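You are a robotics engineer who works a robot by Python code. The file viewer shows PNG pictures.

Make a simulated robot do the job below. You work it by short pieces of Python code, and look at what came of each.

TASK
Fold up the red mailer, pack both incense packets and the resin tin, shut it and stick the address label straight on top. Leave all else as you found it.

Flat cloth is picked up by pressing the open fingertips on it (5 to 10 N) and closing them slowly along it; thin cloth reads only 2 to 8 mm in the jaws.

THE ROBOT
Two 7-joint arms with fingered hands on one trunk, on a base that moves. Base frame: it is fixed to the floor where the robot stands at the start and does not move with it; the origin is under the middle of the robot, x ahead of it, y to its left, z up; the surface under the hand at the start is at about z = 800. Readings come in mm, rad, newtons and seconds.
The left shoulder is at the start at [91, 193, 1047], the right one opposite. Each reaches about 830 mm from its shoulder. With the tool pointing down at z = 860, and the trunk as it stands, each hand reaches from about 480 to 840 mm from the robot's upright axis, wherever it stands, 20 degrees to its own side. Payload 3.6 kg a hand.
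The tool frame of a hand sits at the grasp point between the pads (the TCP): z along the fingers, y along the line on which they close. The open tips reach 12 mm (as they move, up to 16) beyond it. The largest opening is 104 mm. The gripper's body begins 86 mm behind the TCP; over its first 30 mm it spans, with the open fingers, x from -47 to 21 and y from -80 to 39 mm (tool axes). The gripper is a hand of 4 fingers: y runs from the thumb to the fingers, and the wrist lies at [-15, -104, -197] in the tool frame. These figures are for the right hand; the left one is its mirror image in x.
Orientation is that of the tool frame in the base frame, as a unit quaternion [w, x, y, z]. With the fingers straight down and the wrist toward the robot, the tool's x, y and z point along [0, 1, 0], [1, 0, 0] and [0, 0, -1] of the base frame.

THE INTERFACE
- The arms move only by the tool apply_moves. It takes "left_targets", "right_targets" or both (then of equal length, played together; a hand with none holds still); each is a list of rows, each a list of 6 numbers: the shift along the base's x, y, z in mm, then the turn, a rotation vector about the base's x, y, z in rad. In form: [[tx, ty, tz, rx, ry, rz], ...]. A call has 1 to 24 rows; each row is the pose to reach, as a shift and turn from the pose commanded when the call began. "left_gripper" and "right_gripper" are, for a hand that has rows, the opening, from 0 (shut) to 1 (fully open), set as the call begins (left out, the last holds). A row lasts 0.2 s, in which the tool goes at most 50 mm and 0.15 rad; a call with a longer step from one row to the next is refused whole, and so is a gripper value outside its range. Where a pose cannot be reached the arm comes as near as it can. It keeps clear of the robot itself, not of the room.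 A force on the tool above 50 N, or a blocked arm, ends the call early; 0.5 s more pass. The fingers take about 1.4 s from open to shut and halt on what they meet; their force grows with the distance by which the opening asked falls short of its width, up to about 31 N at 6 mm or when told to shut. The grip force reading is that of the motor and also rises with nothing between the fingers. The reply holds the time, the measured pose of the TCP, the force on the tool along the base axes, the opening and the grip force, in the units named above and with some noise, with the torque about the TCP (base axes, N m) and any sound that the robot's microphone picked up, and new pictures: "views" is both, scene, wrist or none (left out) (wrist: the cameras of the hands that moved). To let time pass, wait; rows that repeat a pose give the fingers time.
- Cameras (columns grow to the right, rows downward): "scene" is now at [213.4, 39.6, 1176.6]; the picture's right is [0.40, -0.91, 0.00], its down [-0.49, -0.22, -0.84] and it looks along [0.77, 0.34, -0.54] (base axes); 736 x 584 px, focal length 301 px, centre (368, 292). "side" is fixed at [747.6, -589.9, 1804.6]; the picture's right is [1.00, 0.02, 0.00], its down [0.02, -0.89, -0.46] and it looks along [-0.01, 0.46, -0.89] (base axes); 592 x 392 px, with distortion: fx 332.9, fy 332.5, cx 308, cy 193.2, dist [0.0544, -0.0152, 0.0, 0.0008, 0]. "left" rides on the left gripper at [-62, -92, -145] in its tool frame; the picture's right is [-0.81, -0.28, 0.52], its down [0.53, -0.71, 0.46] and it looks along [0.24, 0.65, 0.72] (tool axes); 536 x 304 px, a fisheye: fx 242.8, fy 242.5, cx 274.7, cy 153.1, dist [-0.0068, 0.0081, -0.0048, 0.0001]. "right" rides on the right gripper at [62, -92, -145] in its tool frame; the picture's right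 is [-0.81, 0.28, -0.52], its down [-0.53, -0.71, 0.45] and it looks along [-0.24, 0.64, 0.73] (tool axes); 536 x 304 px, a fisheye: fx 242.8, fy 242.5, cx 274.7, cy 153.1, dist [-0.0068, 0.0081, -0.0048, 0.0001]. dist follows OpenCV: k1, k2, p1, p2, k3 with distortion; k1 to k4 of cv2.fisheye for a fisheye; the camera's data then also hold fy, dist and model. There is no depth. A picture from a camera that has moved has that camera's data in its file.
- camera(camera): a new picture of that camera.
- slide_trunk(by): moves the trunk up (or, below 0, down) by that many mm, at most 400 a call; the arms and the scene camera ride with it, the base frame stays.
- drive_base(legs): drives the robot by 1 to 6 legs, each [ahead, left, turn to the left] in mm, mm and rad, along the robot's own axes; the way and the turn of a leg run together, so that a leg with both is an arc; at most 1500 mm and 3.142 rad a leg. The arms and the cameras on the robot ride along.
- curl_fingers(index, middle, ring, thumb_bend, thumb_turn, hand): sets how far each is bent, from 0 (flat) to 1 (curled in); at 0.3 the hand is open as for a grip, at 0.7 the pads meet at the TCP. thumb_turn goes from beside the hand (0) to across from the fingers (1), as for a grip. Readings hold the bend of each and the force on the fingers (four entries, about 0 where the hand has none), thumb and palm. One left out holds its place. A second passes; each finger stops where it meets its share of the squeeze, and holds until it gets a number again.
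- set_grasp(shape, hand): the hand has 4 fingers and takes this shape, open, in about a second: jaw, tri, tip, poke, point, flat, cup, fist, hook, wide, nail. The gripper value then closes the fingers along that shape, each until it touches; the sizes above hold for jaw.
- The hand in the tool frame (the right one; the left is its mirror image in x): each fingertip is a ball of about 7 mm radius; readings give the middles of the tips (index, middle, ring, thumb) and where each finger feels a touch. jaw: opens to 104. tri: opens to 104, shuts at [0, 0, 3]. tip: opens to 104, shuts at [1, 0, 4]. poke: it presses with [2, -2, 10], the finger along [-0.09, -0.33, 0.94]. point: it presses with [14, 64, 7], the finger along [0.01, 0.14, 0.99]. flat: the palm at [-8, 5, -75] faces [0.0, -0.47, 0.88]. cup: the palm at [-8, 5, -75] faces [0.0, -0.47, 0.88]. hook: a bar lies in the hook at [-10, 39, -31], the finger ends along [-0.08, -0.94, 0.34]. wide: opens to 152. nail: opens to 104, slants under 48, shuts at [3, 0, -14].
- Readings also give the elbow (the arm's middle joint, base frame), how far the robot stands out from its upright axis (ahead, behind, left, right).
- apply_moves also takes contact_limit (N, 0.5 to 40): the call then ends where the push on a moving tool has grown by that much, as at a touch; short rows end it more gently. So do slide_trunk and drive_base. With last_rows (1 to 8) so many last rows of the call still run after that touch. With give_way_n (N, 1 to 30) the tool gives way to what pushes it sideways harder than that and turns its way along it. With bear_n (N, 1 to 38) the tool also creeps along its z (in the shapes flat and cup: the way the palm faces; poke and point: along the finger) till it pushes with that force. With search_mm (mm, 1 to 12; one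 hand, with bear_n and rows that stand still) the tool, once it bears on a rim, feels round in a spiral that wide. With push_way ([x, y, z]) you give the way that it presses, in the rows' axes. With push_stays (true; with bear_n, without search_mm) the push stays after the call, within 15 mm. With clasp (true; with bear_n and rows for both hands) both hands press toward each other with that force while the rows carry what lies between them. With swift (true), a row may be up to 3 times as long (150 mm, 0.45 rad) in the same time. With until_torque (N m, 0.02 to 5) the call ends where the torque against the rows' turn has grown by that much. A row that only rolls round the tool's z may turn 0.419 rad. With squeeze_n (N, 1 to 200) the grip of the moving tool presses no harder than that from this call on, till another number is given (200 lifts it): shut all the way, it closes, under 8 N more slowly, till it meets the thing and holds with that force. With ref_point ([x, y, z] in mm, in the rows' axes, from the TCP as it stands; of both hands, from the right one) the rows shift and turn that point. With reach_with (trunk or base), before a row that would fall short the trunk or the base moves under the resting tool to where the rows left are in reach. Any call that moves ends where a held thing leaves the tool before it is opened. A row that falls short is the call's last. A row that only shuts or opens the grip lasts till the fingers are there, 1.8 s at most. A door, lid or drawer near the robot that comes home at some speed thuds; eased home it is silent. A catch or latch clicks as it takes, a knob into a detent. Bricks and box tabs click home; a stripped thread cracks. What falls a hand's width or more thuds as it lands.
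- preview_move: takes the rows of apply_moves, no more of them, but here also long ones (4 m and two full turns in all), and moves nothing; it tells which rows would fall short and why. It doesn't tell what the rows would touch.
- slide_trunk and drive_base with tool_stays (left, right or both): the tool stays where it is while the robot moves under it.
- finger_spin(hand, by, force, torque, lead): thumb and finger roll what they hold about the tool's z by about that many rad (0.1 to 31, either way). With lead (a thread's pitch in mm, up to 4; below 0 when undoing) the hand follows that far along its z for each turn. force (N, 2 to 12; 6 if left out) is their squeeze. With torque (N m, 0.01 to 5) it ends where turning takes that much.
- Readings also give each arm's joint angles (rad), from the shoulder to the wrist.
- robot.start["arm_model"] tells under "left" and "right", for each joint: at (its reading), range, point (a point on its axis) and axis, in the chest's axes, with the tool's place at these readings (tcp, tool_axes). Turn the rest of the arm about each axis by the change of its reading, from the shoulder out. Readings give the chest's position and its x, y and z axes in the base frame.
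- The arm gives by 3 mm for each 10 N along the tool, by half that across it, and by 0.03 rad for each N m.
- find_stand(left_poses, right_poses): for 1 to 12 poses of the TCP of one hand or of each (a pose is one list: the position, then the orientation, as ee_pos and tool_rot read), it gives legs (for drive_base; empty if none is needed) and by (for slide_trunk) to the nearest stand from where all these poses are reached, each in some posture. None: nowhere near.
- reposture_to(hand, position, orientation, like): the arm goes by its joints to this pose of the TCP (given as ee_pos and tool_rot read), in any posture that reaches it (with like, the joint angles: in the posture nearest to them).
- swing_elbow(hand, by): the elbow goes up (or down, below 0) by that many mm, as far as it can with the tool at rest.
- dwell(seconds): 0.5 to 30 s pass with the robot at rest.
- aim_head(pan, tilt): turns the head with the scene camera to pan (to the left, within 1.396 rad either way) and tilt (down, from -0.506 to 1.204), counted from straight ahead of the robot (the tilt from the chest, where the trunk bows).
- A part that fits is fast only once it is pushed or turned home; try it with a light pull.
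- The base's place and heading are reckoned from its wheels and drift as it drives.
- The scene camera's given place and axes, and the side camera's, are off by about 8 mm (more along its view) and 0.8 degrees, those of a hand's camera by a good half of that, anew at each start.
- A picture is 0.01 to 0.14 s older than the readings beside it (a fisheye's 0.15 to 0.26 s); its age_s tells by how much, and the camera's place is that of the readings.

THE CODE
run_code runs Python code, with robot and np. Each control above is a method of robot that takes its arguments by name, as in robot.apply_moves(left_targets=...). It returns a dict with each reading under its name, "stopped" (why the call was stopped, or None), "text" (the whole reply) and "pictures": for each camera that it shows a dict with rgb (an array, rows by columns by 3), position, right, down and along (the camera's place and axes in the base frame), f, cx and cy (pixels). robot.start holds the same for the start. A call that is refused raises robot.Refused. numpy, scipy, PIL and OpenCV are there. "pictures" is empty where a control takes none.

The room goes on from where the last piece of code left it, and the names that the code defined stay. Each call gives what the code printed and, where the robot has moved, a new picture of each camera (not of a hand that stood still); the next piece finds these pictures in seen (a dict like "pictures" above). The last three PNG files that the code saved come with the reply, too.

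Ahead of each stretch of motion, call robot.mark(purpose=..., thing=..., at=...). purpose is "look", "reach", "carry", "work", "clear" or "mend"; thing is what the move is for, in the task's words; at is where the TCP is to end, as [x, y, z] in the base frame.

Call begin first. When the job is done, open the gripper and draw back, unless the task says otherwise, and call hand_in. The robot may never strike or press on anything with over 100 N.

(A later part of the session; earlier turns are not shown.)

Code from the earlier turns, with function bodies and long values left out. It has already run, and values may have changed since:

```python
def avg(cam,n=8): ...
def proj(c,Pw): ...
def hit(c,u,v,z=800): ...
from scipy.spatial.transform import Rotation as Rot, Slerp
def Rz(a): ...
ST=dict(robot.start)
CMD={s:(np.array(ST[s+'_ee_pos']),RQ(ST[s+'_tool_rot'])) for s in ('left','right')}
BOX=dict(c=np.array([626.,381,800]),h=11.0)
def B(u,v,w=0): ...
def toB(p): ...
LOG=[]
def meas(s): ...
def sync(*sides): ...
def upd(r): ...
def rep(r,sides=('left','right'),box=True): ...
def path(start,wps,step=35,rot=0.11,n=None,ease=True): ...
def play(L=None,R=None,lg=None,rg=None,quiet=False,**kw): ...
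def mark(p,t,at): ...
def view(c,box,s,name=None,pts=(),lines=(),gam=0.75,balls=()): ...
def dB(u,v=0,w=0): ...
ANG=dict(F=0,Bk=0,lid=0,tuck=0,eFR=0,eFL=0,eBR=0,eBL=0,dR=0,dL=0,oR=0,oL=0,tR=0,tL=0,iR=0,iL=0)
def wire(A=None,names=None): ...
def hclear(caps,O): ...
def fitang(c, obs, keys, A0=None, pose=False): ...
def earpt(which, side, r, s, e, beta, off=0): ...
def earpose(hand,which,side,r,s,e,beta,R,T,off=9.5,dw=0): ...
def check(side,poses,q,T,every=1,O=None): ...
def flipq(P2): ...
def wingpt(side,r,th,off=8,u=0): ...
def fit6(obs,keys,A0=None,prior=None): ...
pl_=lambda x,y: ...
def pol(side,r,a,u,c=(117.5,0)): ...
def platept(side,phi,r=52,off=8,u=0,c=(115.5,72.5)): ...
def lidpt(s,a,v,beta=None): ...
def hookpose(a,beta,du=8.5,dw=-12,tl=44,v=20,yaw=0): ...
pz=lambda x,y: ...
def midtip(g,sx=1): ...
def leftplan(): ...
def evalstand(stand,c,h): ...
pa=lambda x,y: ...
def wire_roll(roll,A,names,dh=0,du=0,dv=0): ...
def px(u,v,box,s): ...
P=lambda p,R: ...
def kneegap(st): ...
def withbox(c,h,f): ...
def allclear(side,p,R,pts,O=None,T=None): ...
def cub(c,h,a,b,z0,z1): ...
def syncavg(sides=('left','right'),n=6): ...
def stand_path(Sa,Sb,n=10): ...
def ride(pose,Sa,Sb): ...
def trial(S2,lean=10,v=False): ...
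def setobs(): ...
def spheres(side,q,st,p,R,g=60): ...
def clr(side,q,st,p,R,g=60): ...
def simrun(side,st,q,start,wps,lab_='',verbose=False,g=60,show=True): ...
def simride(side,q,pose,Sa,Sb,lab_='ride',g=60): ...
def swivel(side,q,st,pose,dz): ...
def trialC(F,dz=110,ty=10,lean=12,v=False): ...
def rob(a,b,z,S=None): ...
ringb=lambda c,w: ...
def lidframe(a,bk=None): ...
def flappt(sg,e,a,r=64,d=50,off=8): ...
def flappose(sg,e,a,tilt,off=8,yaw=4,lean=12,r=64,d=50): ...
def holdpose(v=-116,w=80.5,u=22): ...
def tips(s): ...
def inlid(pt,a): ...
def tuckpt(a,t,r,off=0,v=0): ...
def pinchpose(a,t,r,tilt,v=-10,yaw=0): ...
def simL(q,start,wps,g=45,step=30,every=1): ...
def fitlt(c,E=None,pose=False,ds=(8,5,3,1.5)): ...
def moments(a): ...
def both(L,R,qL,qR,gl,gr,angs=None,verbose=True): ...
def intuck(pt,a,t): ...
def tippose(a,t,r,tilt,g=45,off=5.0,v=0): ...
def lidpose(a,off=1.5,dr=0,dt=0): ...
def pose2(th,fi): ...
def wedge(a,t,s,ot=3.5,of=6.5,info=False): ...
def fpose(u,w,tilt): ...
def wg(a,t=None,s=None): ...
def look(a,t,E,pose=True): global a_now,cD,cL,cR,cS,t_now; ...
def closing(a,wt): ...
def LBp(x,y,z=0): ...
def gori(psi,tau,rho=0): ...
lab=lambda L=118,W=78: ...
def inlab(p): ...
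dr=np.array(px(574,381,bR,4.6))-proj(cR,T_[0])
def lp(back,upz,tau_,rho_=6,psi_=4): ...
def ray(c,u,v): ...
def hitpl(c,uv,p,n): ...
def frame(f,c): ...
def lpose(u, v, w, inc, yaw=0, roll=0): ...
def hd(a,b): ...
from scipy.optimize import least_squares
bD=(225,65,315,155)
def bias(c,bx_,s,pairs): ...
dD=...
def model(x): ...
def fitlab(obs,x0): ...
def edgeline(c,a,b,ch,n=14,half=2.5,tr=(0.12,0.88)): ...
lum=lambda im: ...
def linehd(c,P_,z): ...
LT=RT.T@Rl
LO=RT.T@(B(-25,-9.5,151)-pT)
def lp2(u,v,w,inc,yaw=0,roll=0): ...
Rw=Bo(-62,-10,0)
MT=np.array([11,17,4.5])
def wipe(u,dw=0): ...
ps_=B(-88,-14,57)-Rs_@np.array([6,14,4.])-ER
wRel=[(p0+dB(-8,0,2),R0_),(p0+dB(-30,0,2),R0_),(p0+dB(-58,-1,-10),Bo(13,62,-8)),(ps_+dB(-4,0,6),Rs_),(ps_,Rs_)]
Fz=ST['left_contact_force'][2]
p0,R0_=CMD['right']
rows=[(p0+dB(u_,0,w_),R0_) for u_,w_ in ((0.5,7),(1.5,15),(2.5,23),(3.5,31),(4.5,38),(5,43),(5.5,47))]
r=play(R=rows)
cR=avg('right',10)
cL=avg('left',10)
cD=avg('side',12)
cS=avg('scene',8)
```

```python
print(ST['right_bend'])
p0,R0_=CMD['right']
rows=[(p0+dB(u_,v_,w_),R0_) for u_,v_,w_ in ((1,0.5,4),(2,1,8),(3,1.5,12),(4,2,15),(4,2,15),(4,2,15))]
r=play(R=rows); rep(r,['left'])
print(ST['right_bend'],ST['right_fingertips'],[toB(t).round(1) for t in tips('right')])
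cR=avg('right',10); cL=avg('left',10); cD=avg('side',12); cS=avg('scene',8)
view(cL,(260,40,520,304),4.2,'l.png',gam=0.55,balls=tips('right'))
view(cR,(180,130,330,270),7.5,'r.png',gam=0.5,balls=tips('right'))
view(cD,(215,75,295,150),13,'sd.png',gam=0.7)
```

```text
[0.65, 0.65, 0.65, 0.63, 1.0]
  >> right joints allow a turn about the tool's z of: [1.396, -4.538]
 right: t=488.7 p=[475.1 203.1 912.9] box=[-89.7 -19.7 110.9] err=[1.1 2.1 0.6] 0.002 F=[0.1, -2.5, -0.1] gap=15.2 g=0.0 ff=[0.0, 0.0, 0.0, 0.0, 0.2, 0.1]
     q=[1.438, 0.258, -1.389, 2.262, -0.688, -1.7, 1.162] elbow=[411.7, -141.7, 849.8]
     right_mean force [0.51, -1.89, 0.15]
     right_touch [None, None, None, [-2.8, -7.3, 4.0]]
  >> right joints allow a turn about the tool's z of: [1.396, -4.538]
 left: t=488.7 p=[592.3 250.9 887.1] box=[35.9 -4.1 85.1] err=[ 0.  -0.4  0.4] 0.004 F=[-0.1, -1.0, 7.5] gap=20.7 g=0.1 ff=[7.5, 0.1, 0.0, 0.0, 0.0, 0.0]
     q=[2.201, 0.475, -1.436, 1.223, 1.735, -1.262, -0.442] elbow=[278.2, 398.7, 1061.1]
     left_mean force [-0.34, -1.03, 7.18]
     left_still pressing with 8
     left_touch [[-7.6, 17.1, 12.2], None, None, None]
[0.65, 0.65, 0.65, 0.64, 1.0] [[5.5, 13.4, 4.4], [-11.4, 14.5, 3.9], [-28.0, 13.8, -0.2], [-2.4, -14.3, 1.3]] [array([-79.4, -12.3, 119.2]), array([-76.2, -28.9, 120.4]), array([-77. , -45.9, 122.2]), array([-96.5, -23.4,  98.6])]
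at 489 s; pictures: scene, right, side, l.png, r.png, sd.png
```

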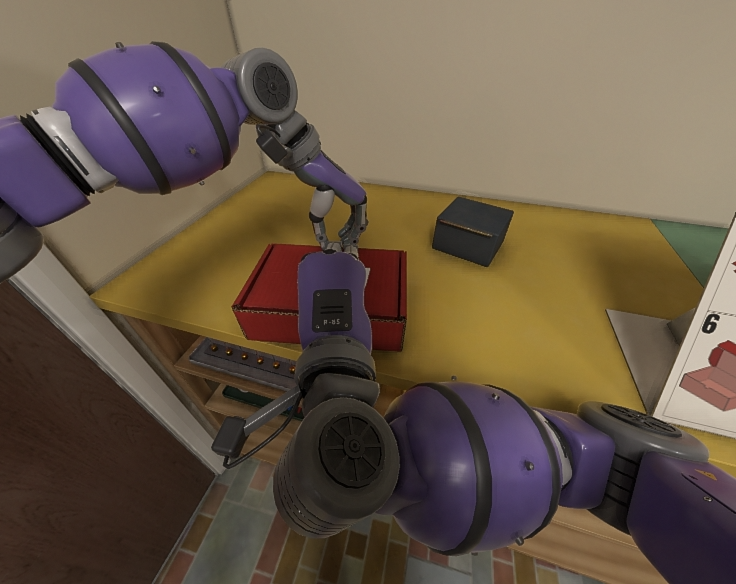

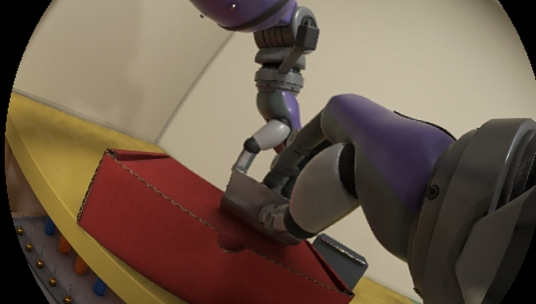

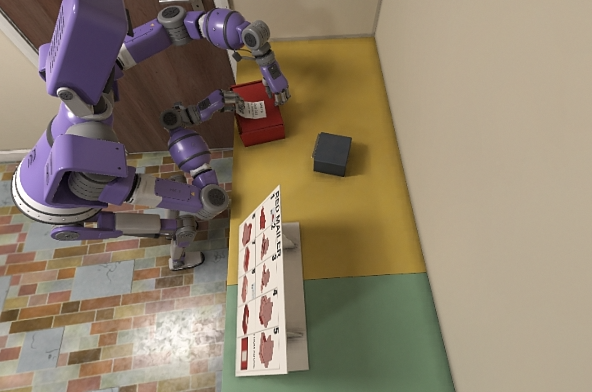

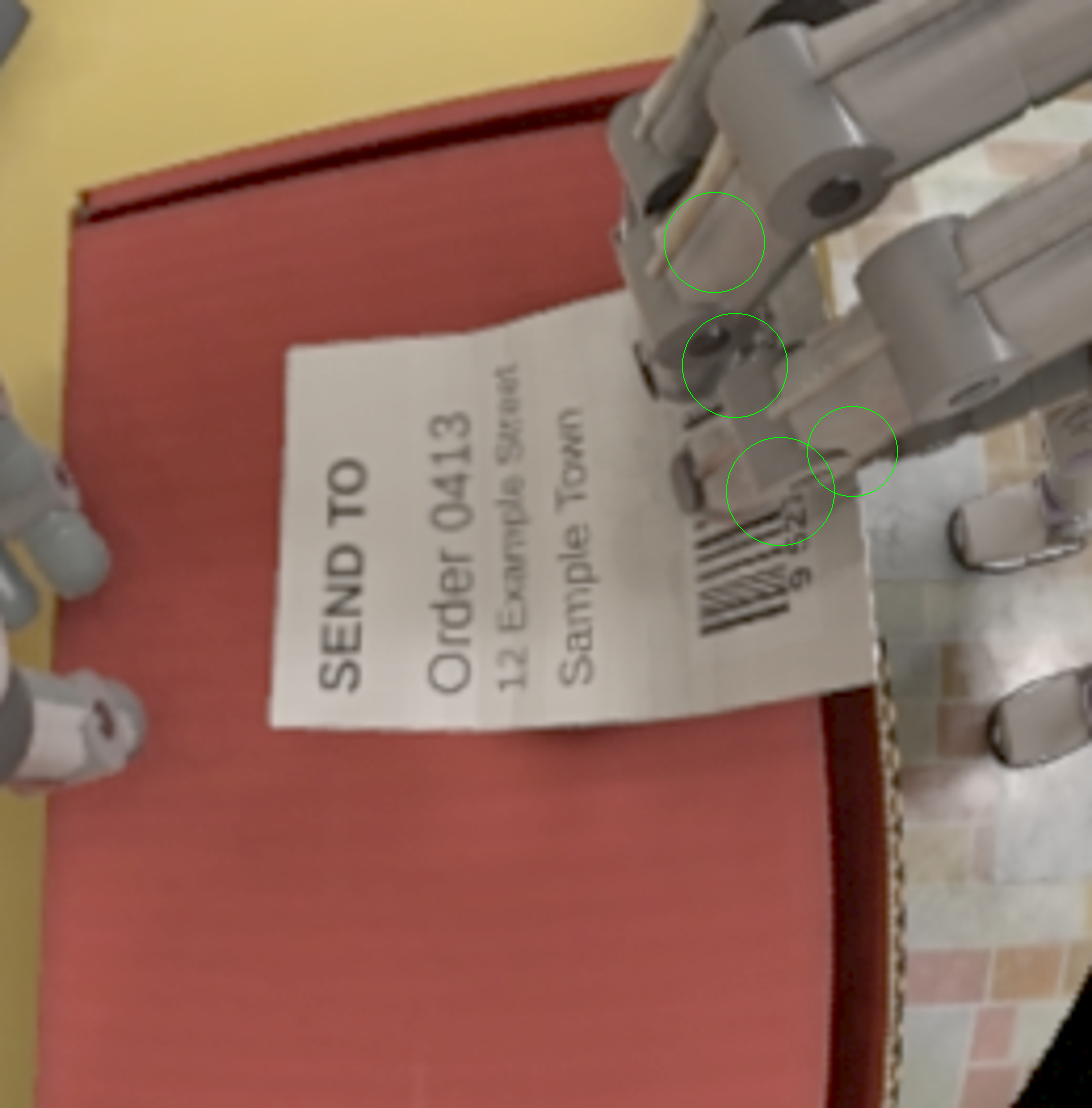

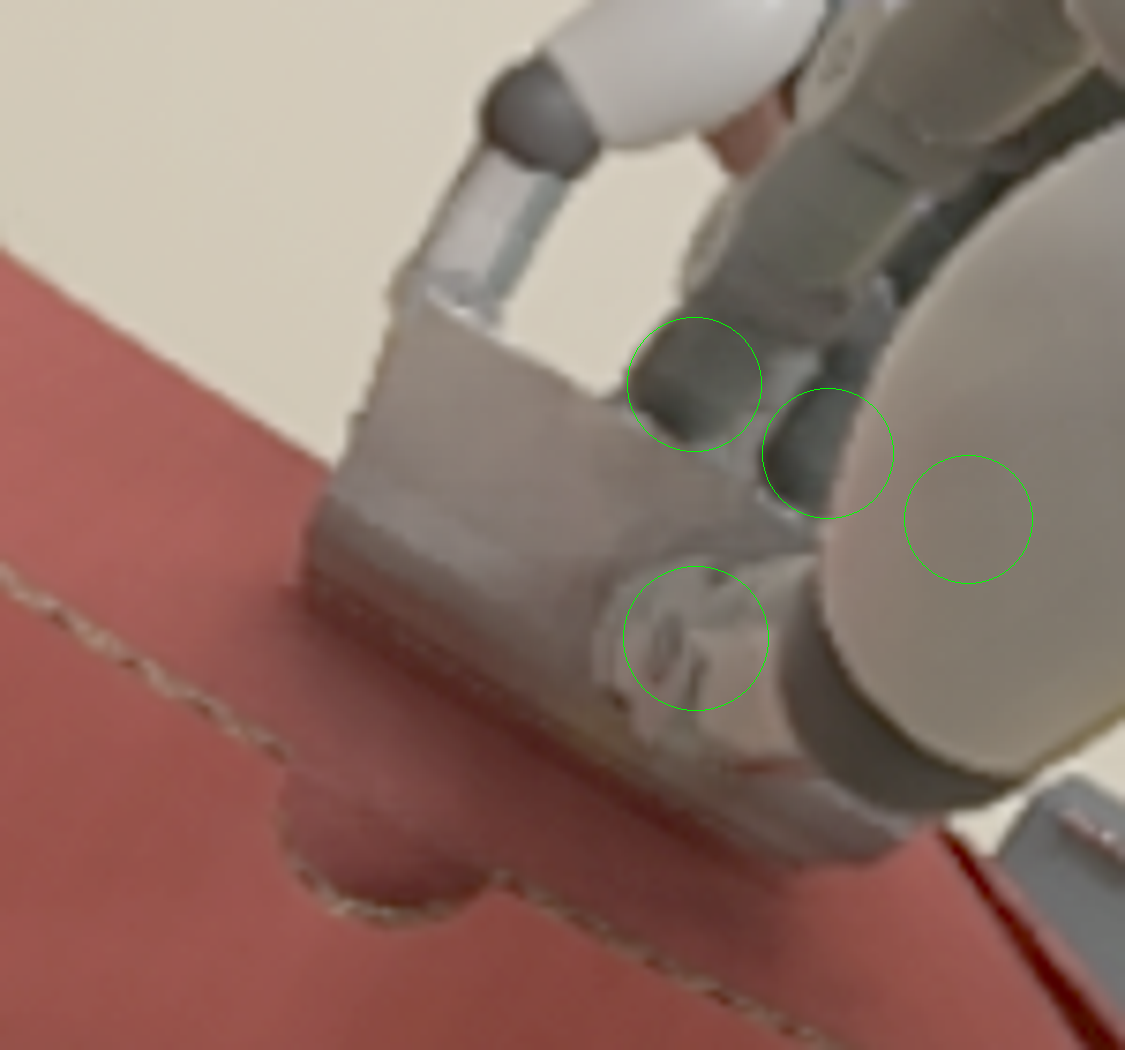

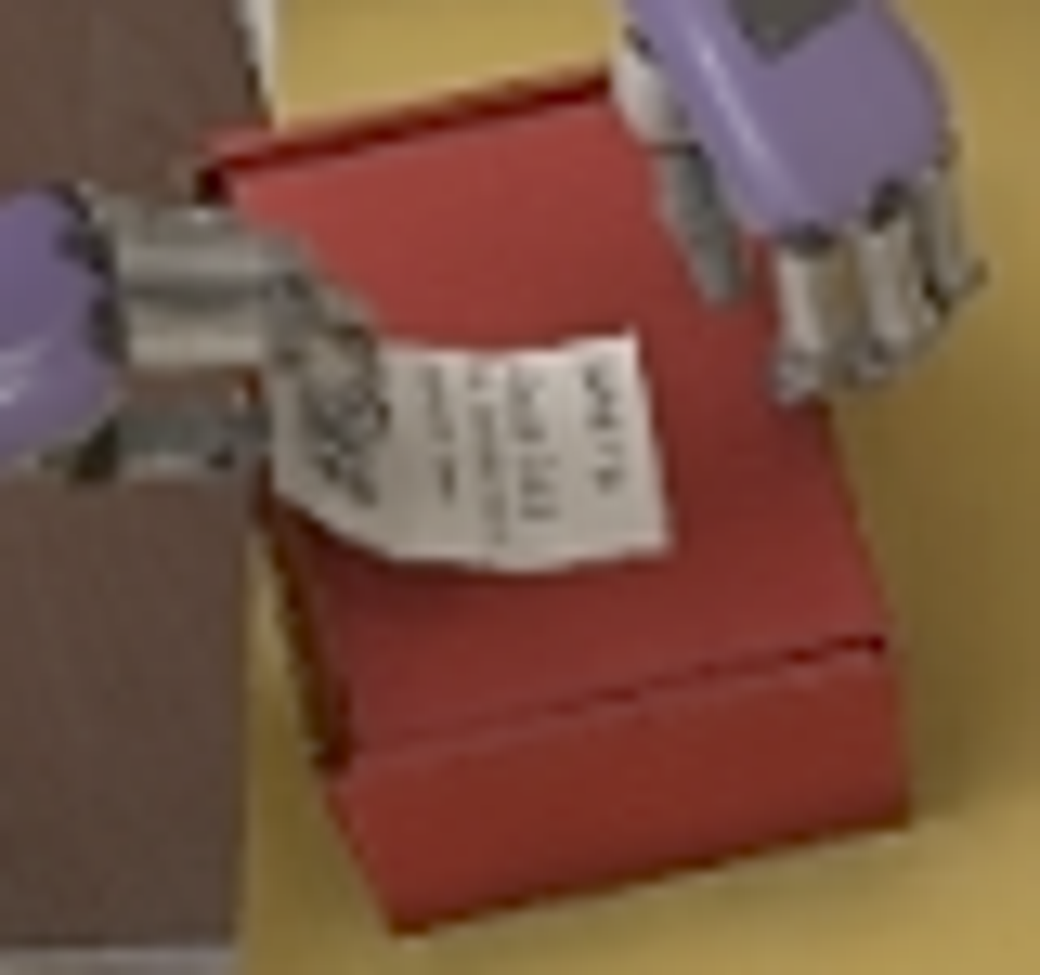

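```python
bS=(222,200,432,360); view(cS,bS,5.4,'s.png',gam=0.55)
print(toB(hit(cS,*px(290,236,bS,5.4),873)),toB(hit(cS,*px(962,279,bS,5.4),873)))
Rn=lp2(0,0,0,26,-3)[1]; print('turn needed',np.degrees(Rot.from_matrix(Rz(BOX['h']).T@Rn@meas('right')[1].T@Rz(BOX['h'])).as_rotvec()).round(1))
pT,RT=meas('right'); print('label frame now if weld unchanged',(Rz(BOX['h']).T@RT@LT).round(2))
bR=(180,130,330,270); bL=(260,40,520,304); bD=(215,75,295,150)
print('NL',toB(least_squares(lambda P_:np.concatenate([proj(c,P_)-uv for c,uv in ((cR,np.array(px(420,297,bR,7.5))-dr),(cL,np.array(px(875,686,bL,4.2))-[-2,-5]))]),B(-90,10,110)).x))
print('model NL,NR',[toB(pT+RT@(LO+[0,-7,0]+LT[:,1]*s*38)).round(0) for s in (1,-1)])
print('far corners',[toB(hit(cD,*(np.array(px(*q,bD,13))-dD),874)).round(1) for q in ((633,333),(672,548))])
```

```text
[ 46.52 108.32  71.  ] [  47.83 -105.88   71.  ]
turn needed [ 16.9 -14.3   0.1]
label frame now if weld unchanged [[ 0.77  0.02  0.64]
 [-0.21  0.95  0.22]
 [-0.61 -0.3   0.73]]
NL [-91.71  14.71 112.14]
model NL,NR [array([-102.,   19.,  100.]), array([-103.,  -54.,  123.])]
far corners [array([ 1.3, 12.5, 72. ]), array([ -2.1, -65.1,  72. ])]
at 489 s; pictures: s.png
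```

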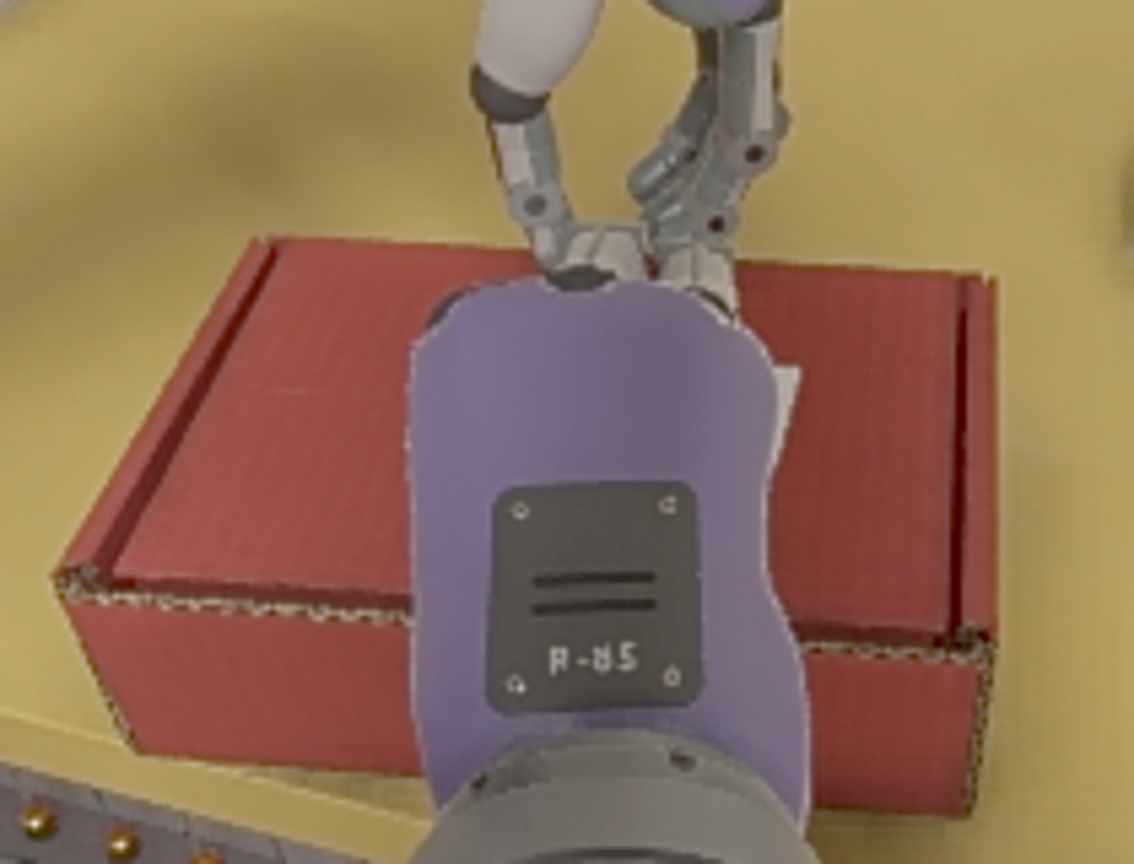

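```python
BOXold=dict(c=BOX['c'].copy(),h=BOX['h'])
pT,RT=meas('right'); Pth=pT+RT@np.array([0.6,-7,3.5])   # thumb pad
print(toB(Pth))
sl=Slerp([0,1],Rot.from_matrix([CMD['right'][1],lp2(0,0,0,30,-2)[1]]))
def padpose(q,f): R=sl(f).as_matrix(); return (B(*q)-R@np.array([0.6,-1,3.5])-np.array([1.1,2.1,0.6]),R)
q0=toB(pT+RT@np.array([0.6,-1,3.5])); print(q0)
way=[(q0+[0,0,0],0.1),(q0+[1,0,0],0.3),(q0+[2,0,1],0.5),(q0+[3,0,3],0.7),(q0+[5,0,6],0.87),(q0+[7,0,10],1),(q0+[9.5,0,14.5],1),(q0+[12,0,19],1),(q0+[15,0,23.5],1),(q0+[18,0,28],1),(q0+[21,0,32],1),(q0+[24,0,36],1),(q0+[27,0,40],1),(q0+[30,0,44.5],1),(q0+[32,0,49],1)]
rows=[padpose(*w_) for w_ in way]
mark('mend','address label: peel it up to lay it anew',rows[-1][0])
r=play(R=rows,rg=0,squeeze_n=5,contact_limit=3.5); rep(r,['left'])
print(ST['right_fingertips'],[toB(t).round(1) for t in tips('right')])
cR=avg('right',6); cL=avg('left',8); cD=avg('side',12); cS=avg('scene',6)
bR=(170,130,340,304)
view(cL,bL,4.2,'l.png',gam=0.55)
view(cR,bR,6.5,'r.png',gam=0.5)
view(cD,bD,13,'sd.png',gam=0.7)
```

```text
[-91.09 -19.35 103.18]
[-87.62 -18.73 108.03]
  >> right joints allow a turn about the tool's z of: [1.571, -2.443]
 right: t=492.5 p=[504.9 209.6 960.1] box=[-59.3 -21.2 158.1] err=[ 0.2  1.1 -0.4] 0.008 F=[0.6, -1.2, -2.2] gap=0.0 g=5.1 ff=[2.6, 1.8, 0.1, 0.0, 5.7, 0.0]
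     q=[1.442, 0.298, -1.342, 2.194, -0.86, -1.538, 1.473] elbow=[414.4, -156.8, 850.6]
     right_touch [[6.6, 0.9, -4.1], [-11.3, -1.9, 2.4], None, [-0.6, -3.3, 4.5]]
  >> right joints allow a turn about the tool's z of: [1.571, -2.443]
 left: t=492.5 p=[591.7 252.4 892.1] box=[35.7 -2.5 90.1] err=[-0.6  1.1  5.4] 0.003 F=[-0.2, 0.6, 9.8] gap=20.0 g=0.1 ff=[8.7, 0.0, 0.0, 0.1, 0.0, 0.0]
     q=[2.206, 0.475, -1.433, 1.22, 1.737, -1.267, -0.442] elbow=[278.8, 396.7, 1062.4]
     left_still pressing with 8
     left_touch [[-10.3, 19.0, 11.8], None, None, None]
[[6.1, 4.7, 4.0], [-10.3, 4.4, 3.8], [-27.7, 0.4, 0.3], [0.4, -8.9, 3.0]] [array([-55. , -14.9, 162.4]), array([-51.9, -30.4, 157.9]), array([-52.9, -47.3, 151.2]), array([-60.5, -18.6, 149.2])]
at 492 s; pictures: scene, right, left, side, l.png, r.png, sd.png
```

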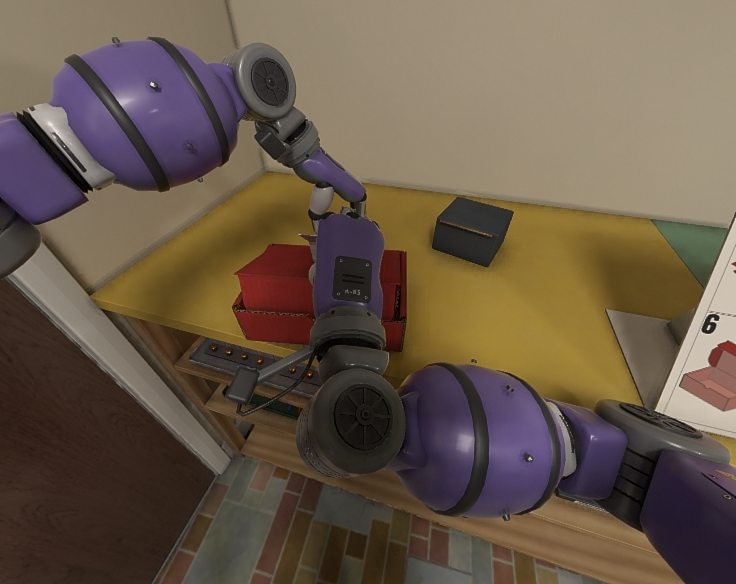

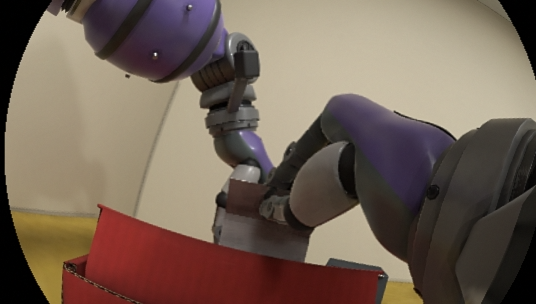

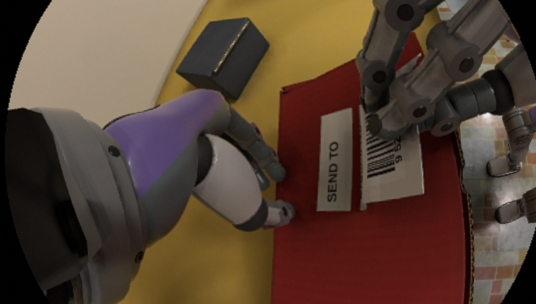

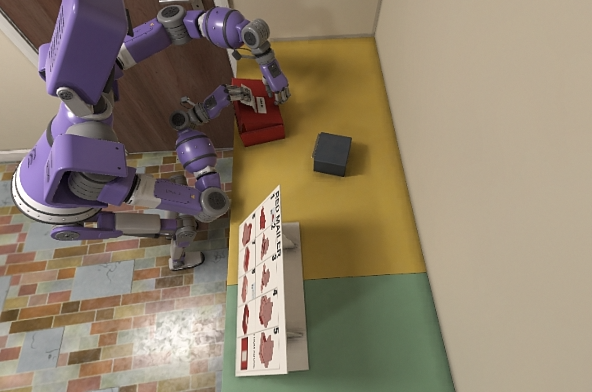

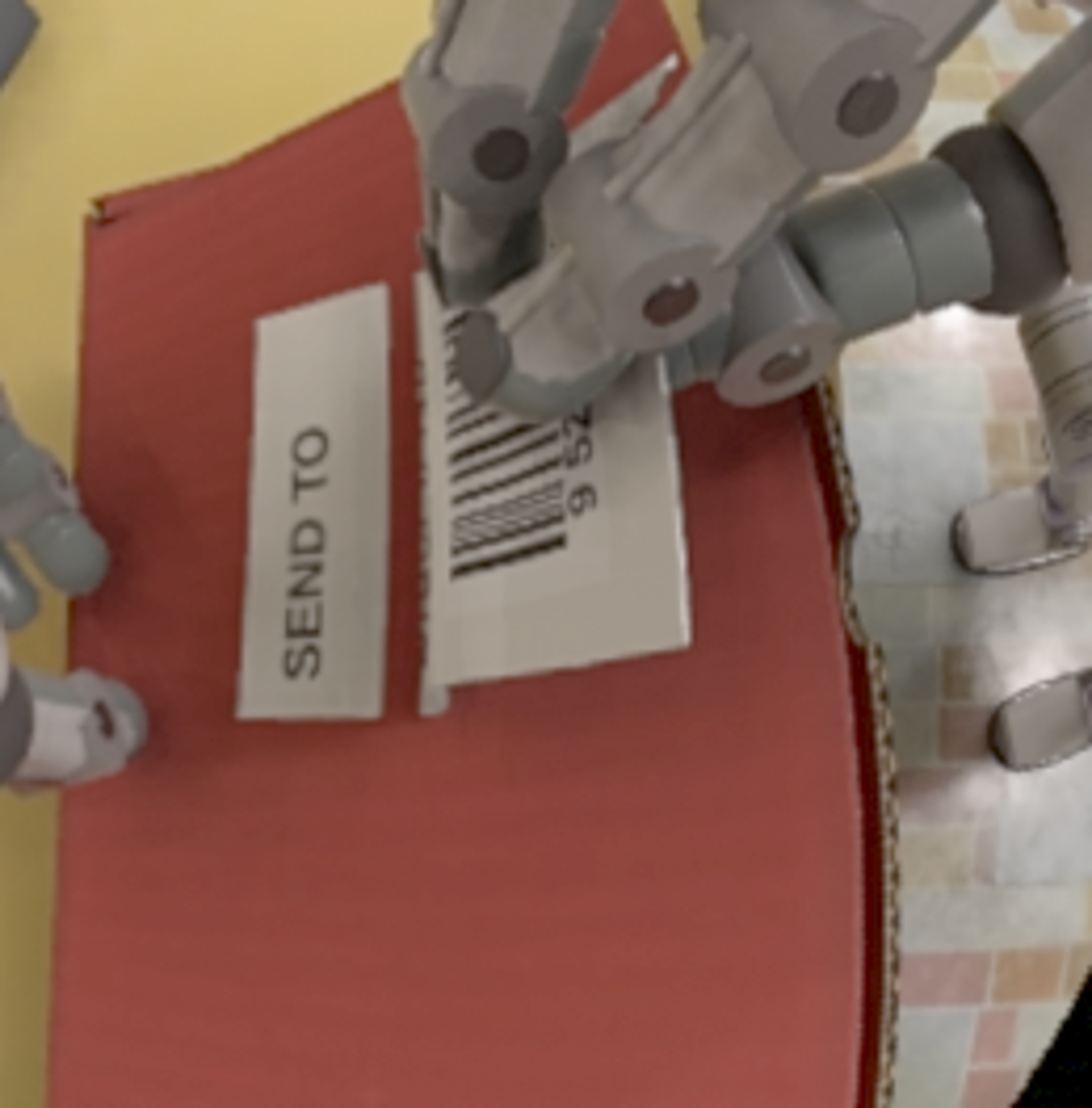

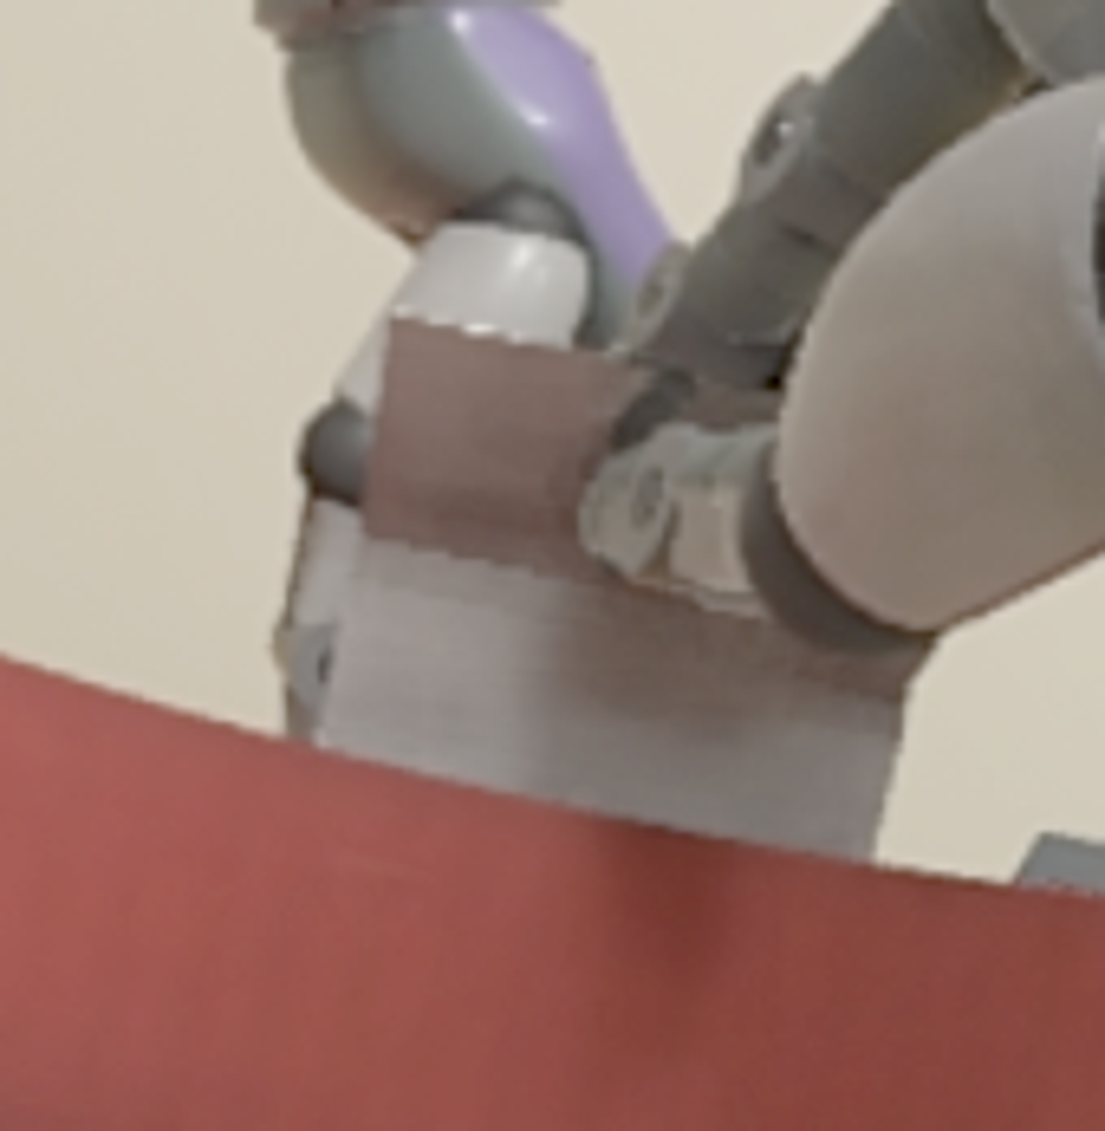

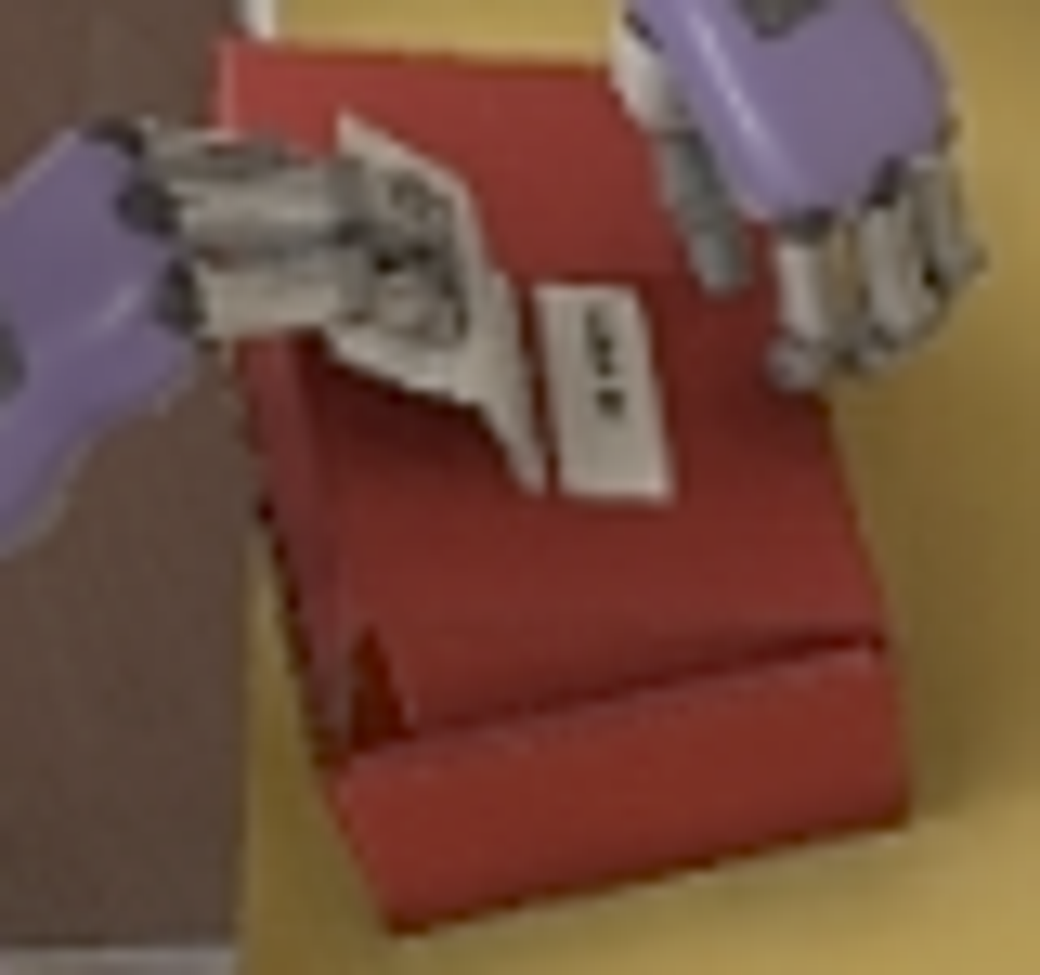

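```python
rows=[padpose(np.array(q,float),1) for q in ((-57,-18.7,152),(-59,-18.7,145),(-61,-18.7,138),(-63,-18.7,131),(-64,-18.7,125))]
r=play(R=rows); rep(r,['left'])
BOX['c']=B(-31,1.5,0); BOX['h']=15.5; ANG.update(lid=92-15); setobs()
def lpress(u,v,w): return (B(u,v,w)-Rw@MT-np.array([-0.5,-1,0.5]),Rw)
qL=np.array(ST['left_joint angles']); qR=np.array(ST['right_joint angles'])
wL=[(CMD['left'][0]+dB(0,4,24),Rw),lpress(60,45,118),lpress(18,68,116),lpress(8,68,104)]
pl=path(CMD['left'],wL,step=20,rot=0.08)
_=both(pl+[lpress(8,68,78)],[CMD['right']]*(len(pl)+1),qL,qR,20,2)
cS=avg('scene',6); cR=avg('right',4)
view(cS,bS,5.4,'s.png',gam=0.55,lines=wire(names=['lid','F'])); view(cR,(0,100,420,304),2.7,'r.png',gam=0.6)
```

```text
>> right joints allow a turn about the tool's z of: [1.745, -2.443]
 right: t=494.0 p=[497.  207.9 927.1] box=[-67.3 -20.8 125.1] err=[ 0.4  1.6 -1.3] 0.005 F=[-0.7, 0.0, 0.1] gap=0.0 g=5.2 ff=[2.3, 4.2, 0.1, 0.0, 5.3, 0.0]
     q=[1.389, 0.319, -1.403, 2.162, -0.948, -1.529, 1.545] elbow=[404.3, -165.5, 840.9]
     right_touch [[5.2, -2.5, 4.5], [-12.4, 0.6, 5.1], None, [0.0, -2.6, 2.7]]
  >> right joints allow a turn about the tool's z of: [1.745, -2.443]
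 left: t=494.0 p=[592.4 253.6 890.7] box=[36.7 -1.5 88.7] err=[0.1 2.3 4. ] 0.007 F=[-0.6, 1.3, 5.2] gap=20.0 g=0.0 ff=[5.5, 0.1, 0.0, 0.0, 0.0, 0.0]
     q=[2.201, 0.475, -1.435, 1.222, 1.735, -1.267, -0.443] elbow=[278.8, 396.7, 1062.4]
     left_still pressing with 8
     left_touch [[-10.1, 18.7, 12.3], None, None, None]
0 True True arm 71 L [67. -4. 99.] [157, 116, 11, 212, 72] R [-37. -23. 126.] [67, 230, 78, -6, 27, 35]
1 True True arm 77 L [ 67.  -1. 110.] [159, 126, 21, 223, 69] R [-37. -23. 126.] [67, 230, 78, -6, 27, 35]
2 True True arm 83 L [ 64.  12. 117.] [152, 132, 28, 230, 67] R [-37. -23. 126.] [67, 230, 78, -6, 27, 35]
3 True True arm 82 L [ 56.  34. 122.] [137, 140, 31, 236, 65] R [-37. -23. 126.] [67, 230, 78, -6, 27, 35]
4 True True arm 78 L [ 44.  54. 125.] [121, 147, 30, 238, 64] R [-37. -23. 126.] [67, 230, 78, -6, 27, 35]
5 True True arm 69 L [ 27.  66. 125.] [106, 143, 26, 238, 64] R [-37. -23. 126.] [67, 230, 78, -6, 27, 35]
6 True True arm 59 L [ 10.  75. 124.] [94, 138, 21, 237, 64] R [-37. -23. 126.] [67, 230, 78, -6, 27, 35]
7 True True arm 53 L [ -1.  78. 122.] [87, 134, 16, 235, 65] R [-37. -23. 126.] [67, 230, 78, -6, 27, 35]
8 True True arm 46 L [ -8.  78. 111.] [82, 121, 3, 224, 68] R [-37. -23. 126.] [67, 230, 78, -6, 27, 35]
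9 True True arm 45 L [-8. 78. 85.] [79, 96, 0, 198, 72] R [-37. -23. 126.] [67, 230, 78, -6, 27, 35]
at 494 s; pictures: scene, right, side, s.png, r.png
```

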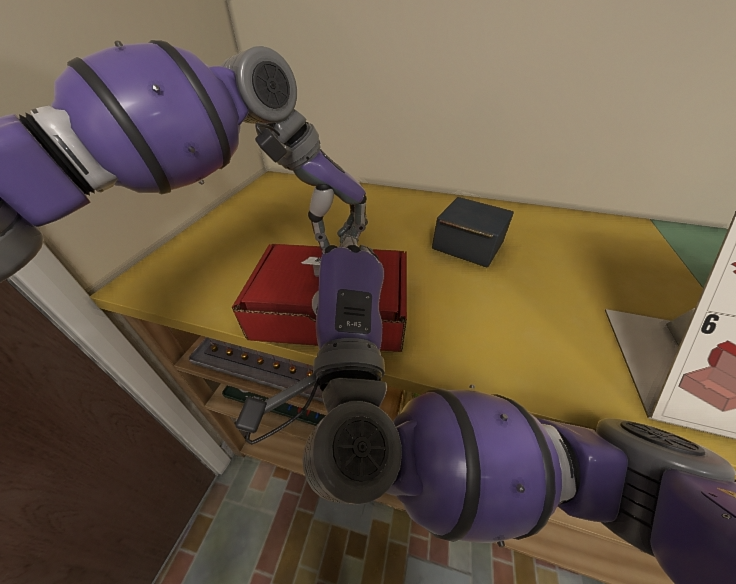

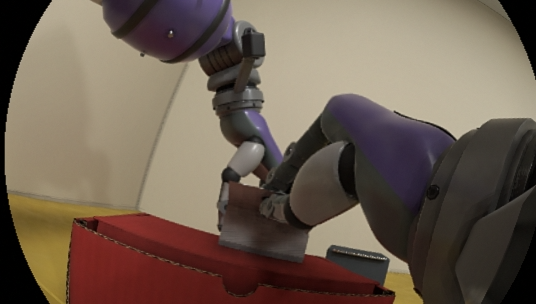

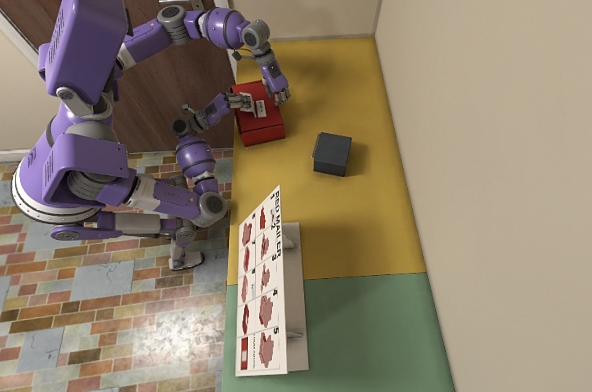

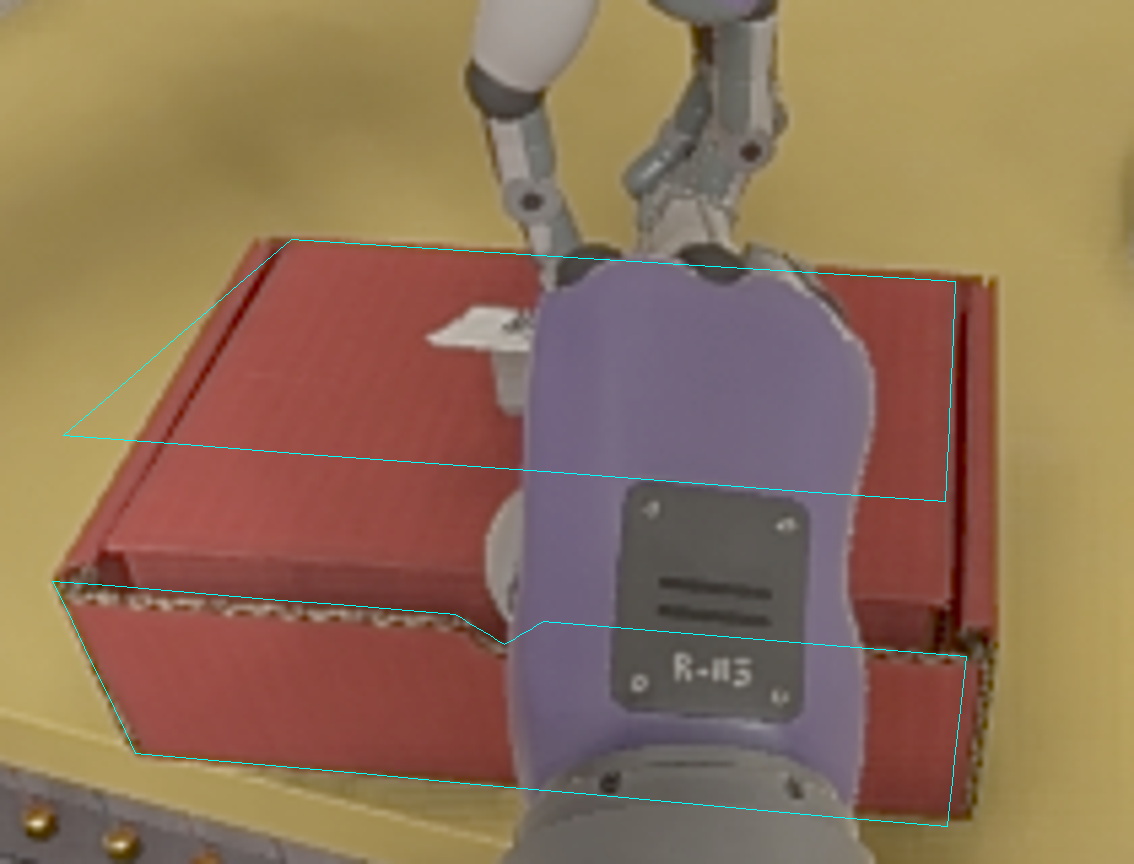

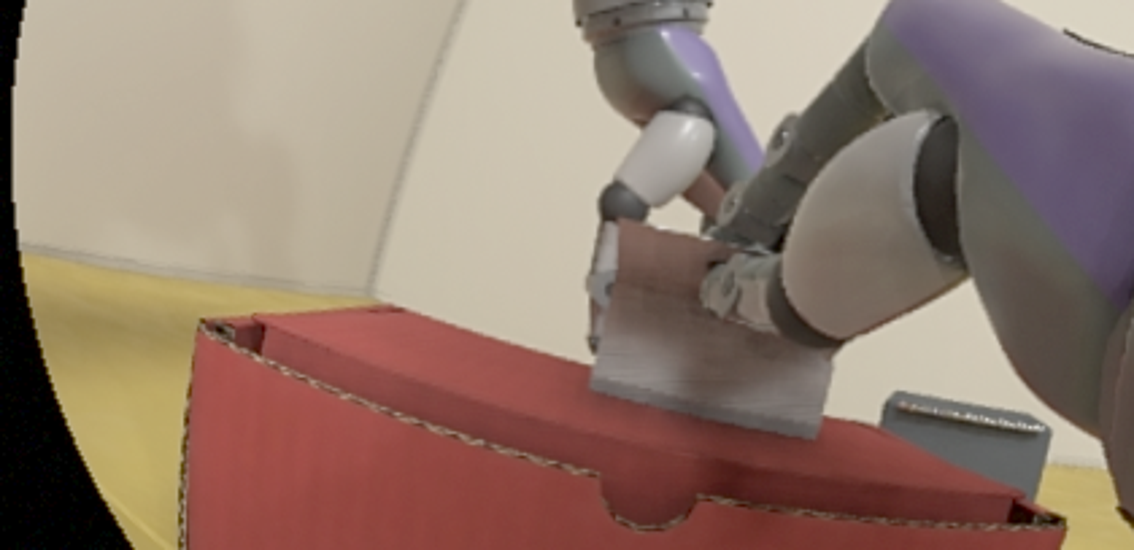

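```python
BOX['c']=B(1,-2.5,0); BOX['h']=16.2; ANG.update(lid=92-2); setobs()
wL=[(CMD['left'][0]+dB(0,2,22),Rw),lpress(55,42,102),lpress(16,68,98),lpress(8,70,86)]
pl=path(CMD['left'],wL,step=20,rot=0.08)
mark('mend','hold the lid down beside the label',lpress(8,70,78)[0])
r=play(L=pl,quiet=True); sync('left'); rep(r,['left'])
r=upd(robot.apply_moves(left_targets=[[0,0,-3,0,0,0],[0,0,-6,0,0,0],[0,0,-8,0,0,0]]+[[0,0,-9,0,0,0]]*2,bear_n=12,push_way=[0,0,-1],push_stays=True)); sync('left'); rep(r)
print([toB(t).round(1) for t in tips('left')])
cL=avg('left',8); cS=avg('scene',6); cD=avg('side',10)
view(cL,bL,4.2,'l.png',gam=0.55); view(cS,bS,5.4,'s.png',gam=0.55,lines=wire({'lid':92.5},names=['lid','F'])); view(cD,bD,13,'sd.png',gam=0.7)
```

```text
>> left joints allow a turn about the tool's z of: [1.571, -3.665]
 left: t=496.2 p=[496.8 312.9 894.1] box=[-8.6 81.8 92.1] err=[0. 0. 0.] 0.000 F=[0.1, 0.8, -0.5] gap=20.0 g=0.1 ff=[0.1, 0.0, 0.0, 0.1, 0.0, 0.0]
     q=[2.19, 0.829, -1.405, 1.616, 1.752, -1.306, -0.389] elbow=[193.0, 464.6, 1058.7]
  >> left joints allow a turn about the tool's z of: [1.745, -3.665]
 left: t=497.7 p=[498.  310.7 883.9] box=[-8.1 79.4 81.9] err=[0. 0. 0.] 0.000 F=[-1.4, -1.7, 13.4] gap=19.7 g=0.0 ff=[8.7, 5.4, 0.0, 0.0, 0.1, 0.0]
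     q=[2.164, 0.834, -1.401, 1.623, 1.74, -1.281, -0.396] elbow=[189.3, 465.8, 1051.0]
     left_still pressing with 12
     left_touch [[-8.1, 15.4, 10.7], [9.1, 14.4, 10.4], None, None]
 right: t=497.7 p=[496.9 206.5 927.7] box=[-38.2 -20.4 125.7] err=[ 0.3  0.2 -0.7] 0.004 F=[0.3, -0.5, -0.9] gap=0.0 g=4.9 ff=[2.0, 3.3, 0.0, 0.0, 5.8, 0.0]
     q=[1.389, 0.319, -1.403, 2.162, -0.946, -1.527, 1.545] elbow=[405.4, -166.7, 834.3]
     right_touch [[5.0, -1.3, 3.0], [-11.0, -1.3, 3.1], None, [-0.1, -1.6, 4.6]]
[array([-6.5, 63.4, 76.7]), array([ 8.3, 70.3, 76.4]), array([24. , 76.1, 79.3]), array([-16.9,  95.6,  81.5])]
at 498 s; pictures: scene, left, side, l.png, s.png, sd.png
```

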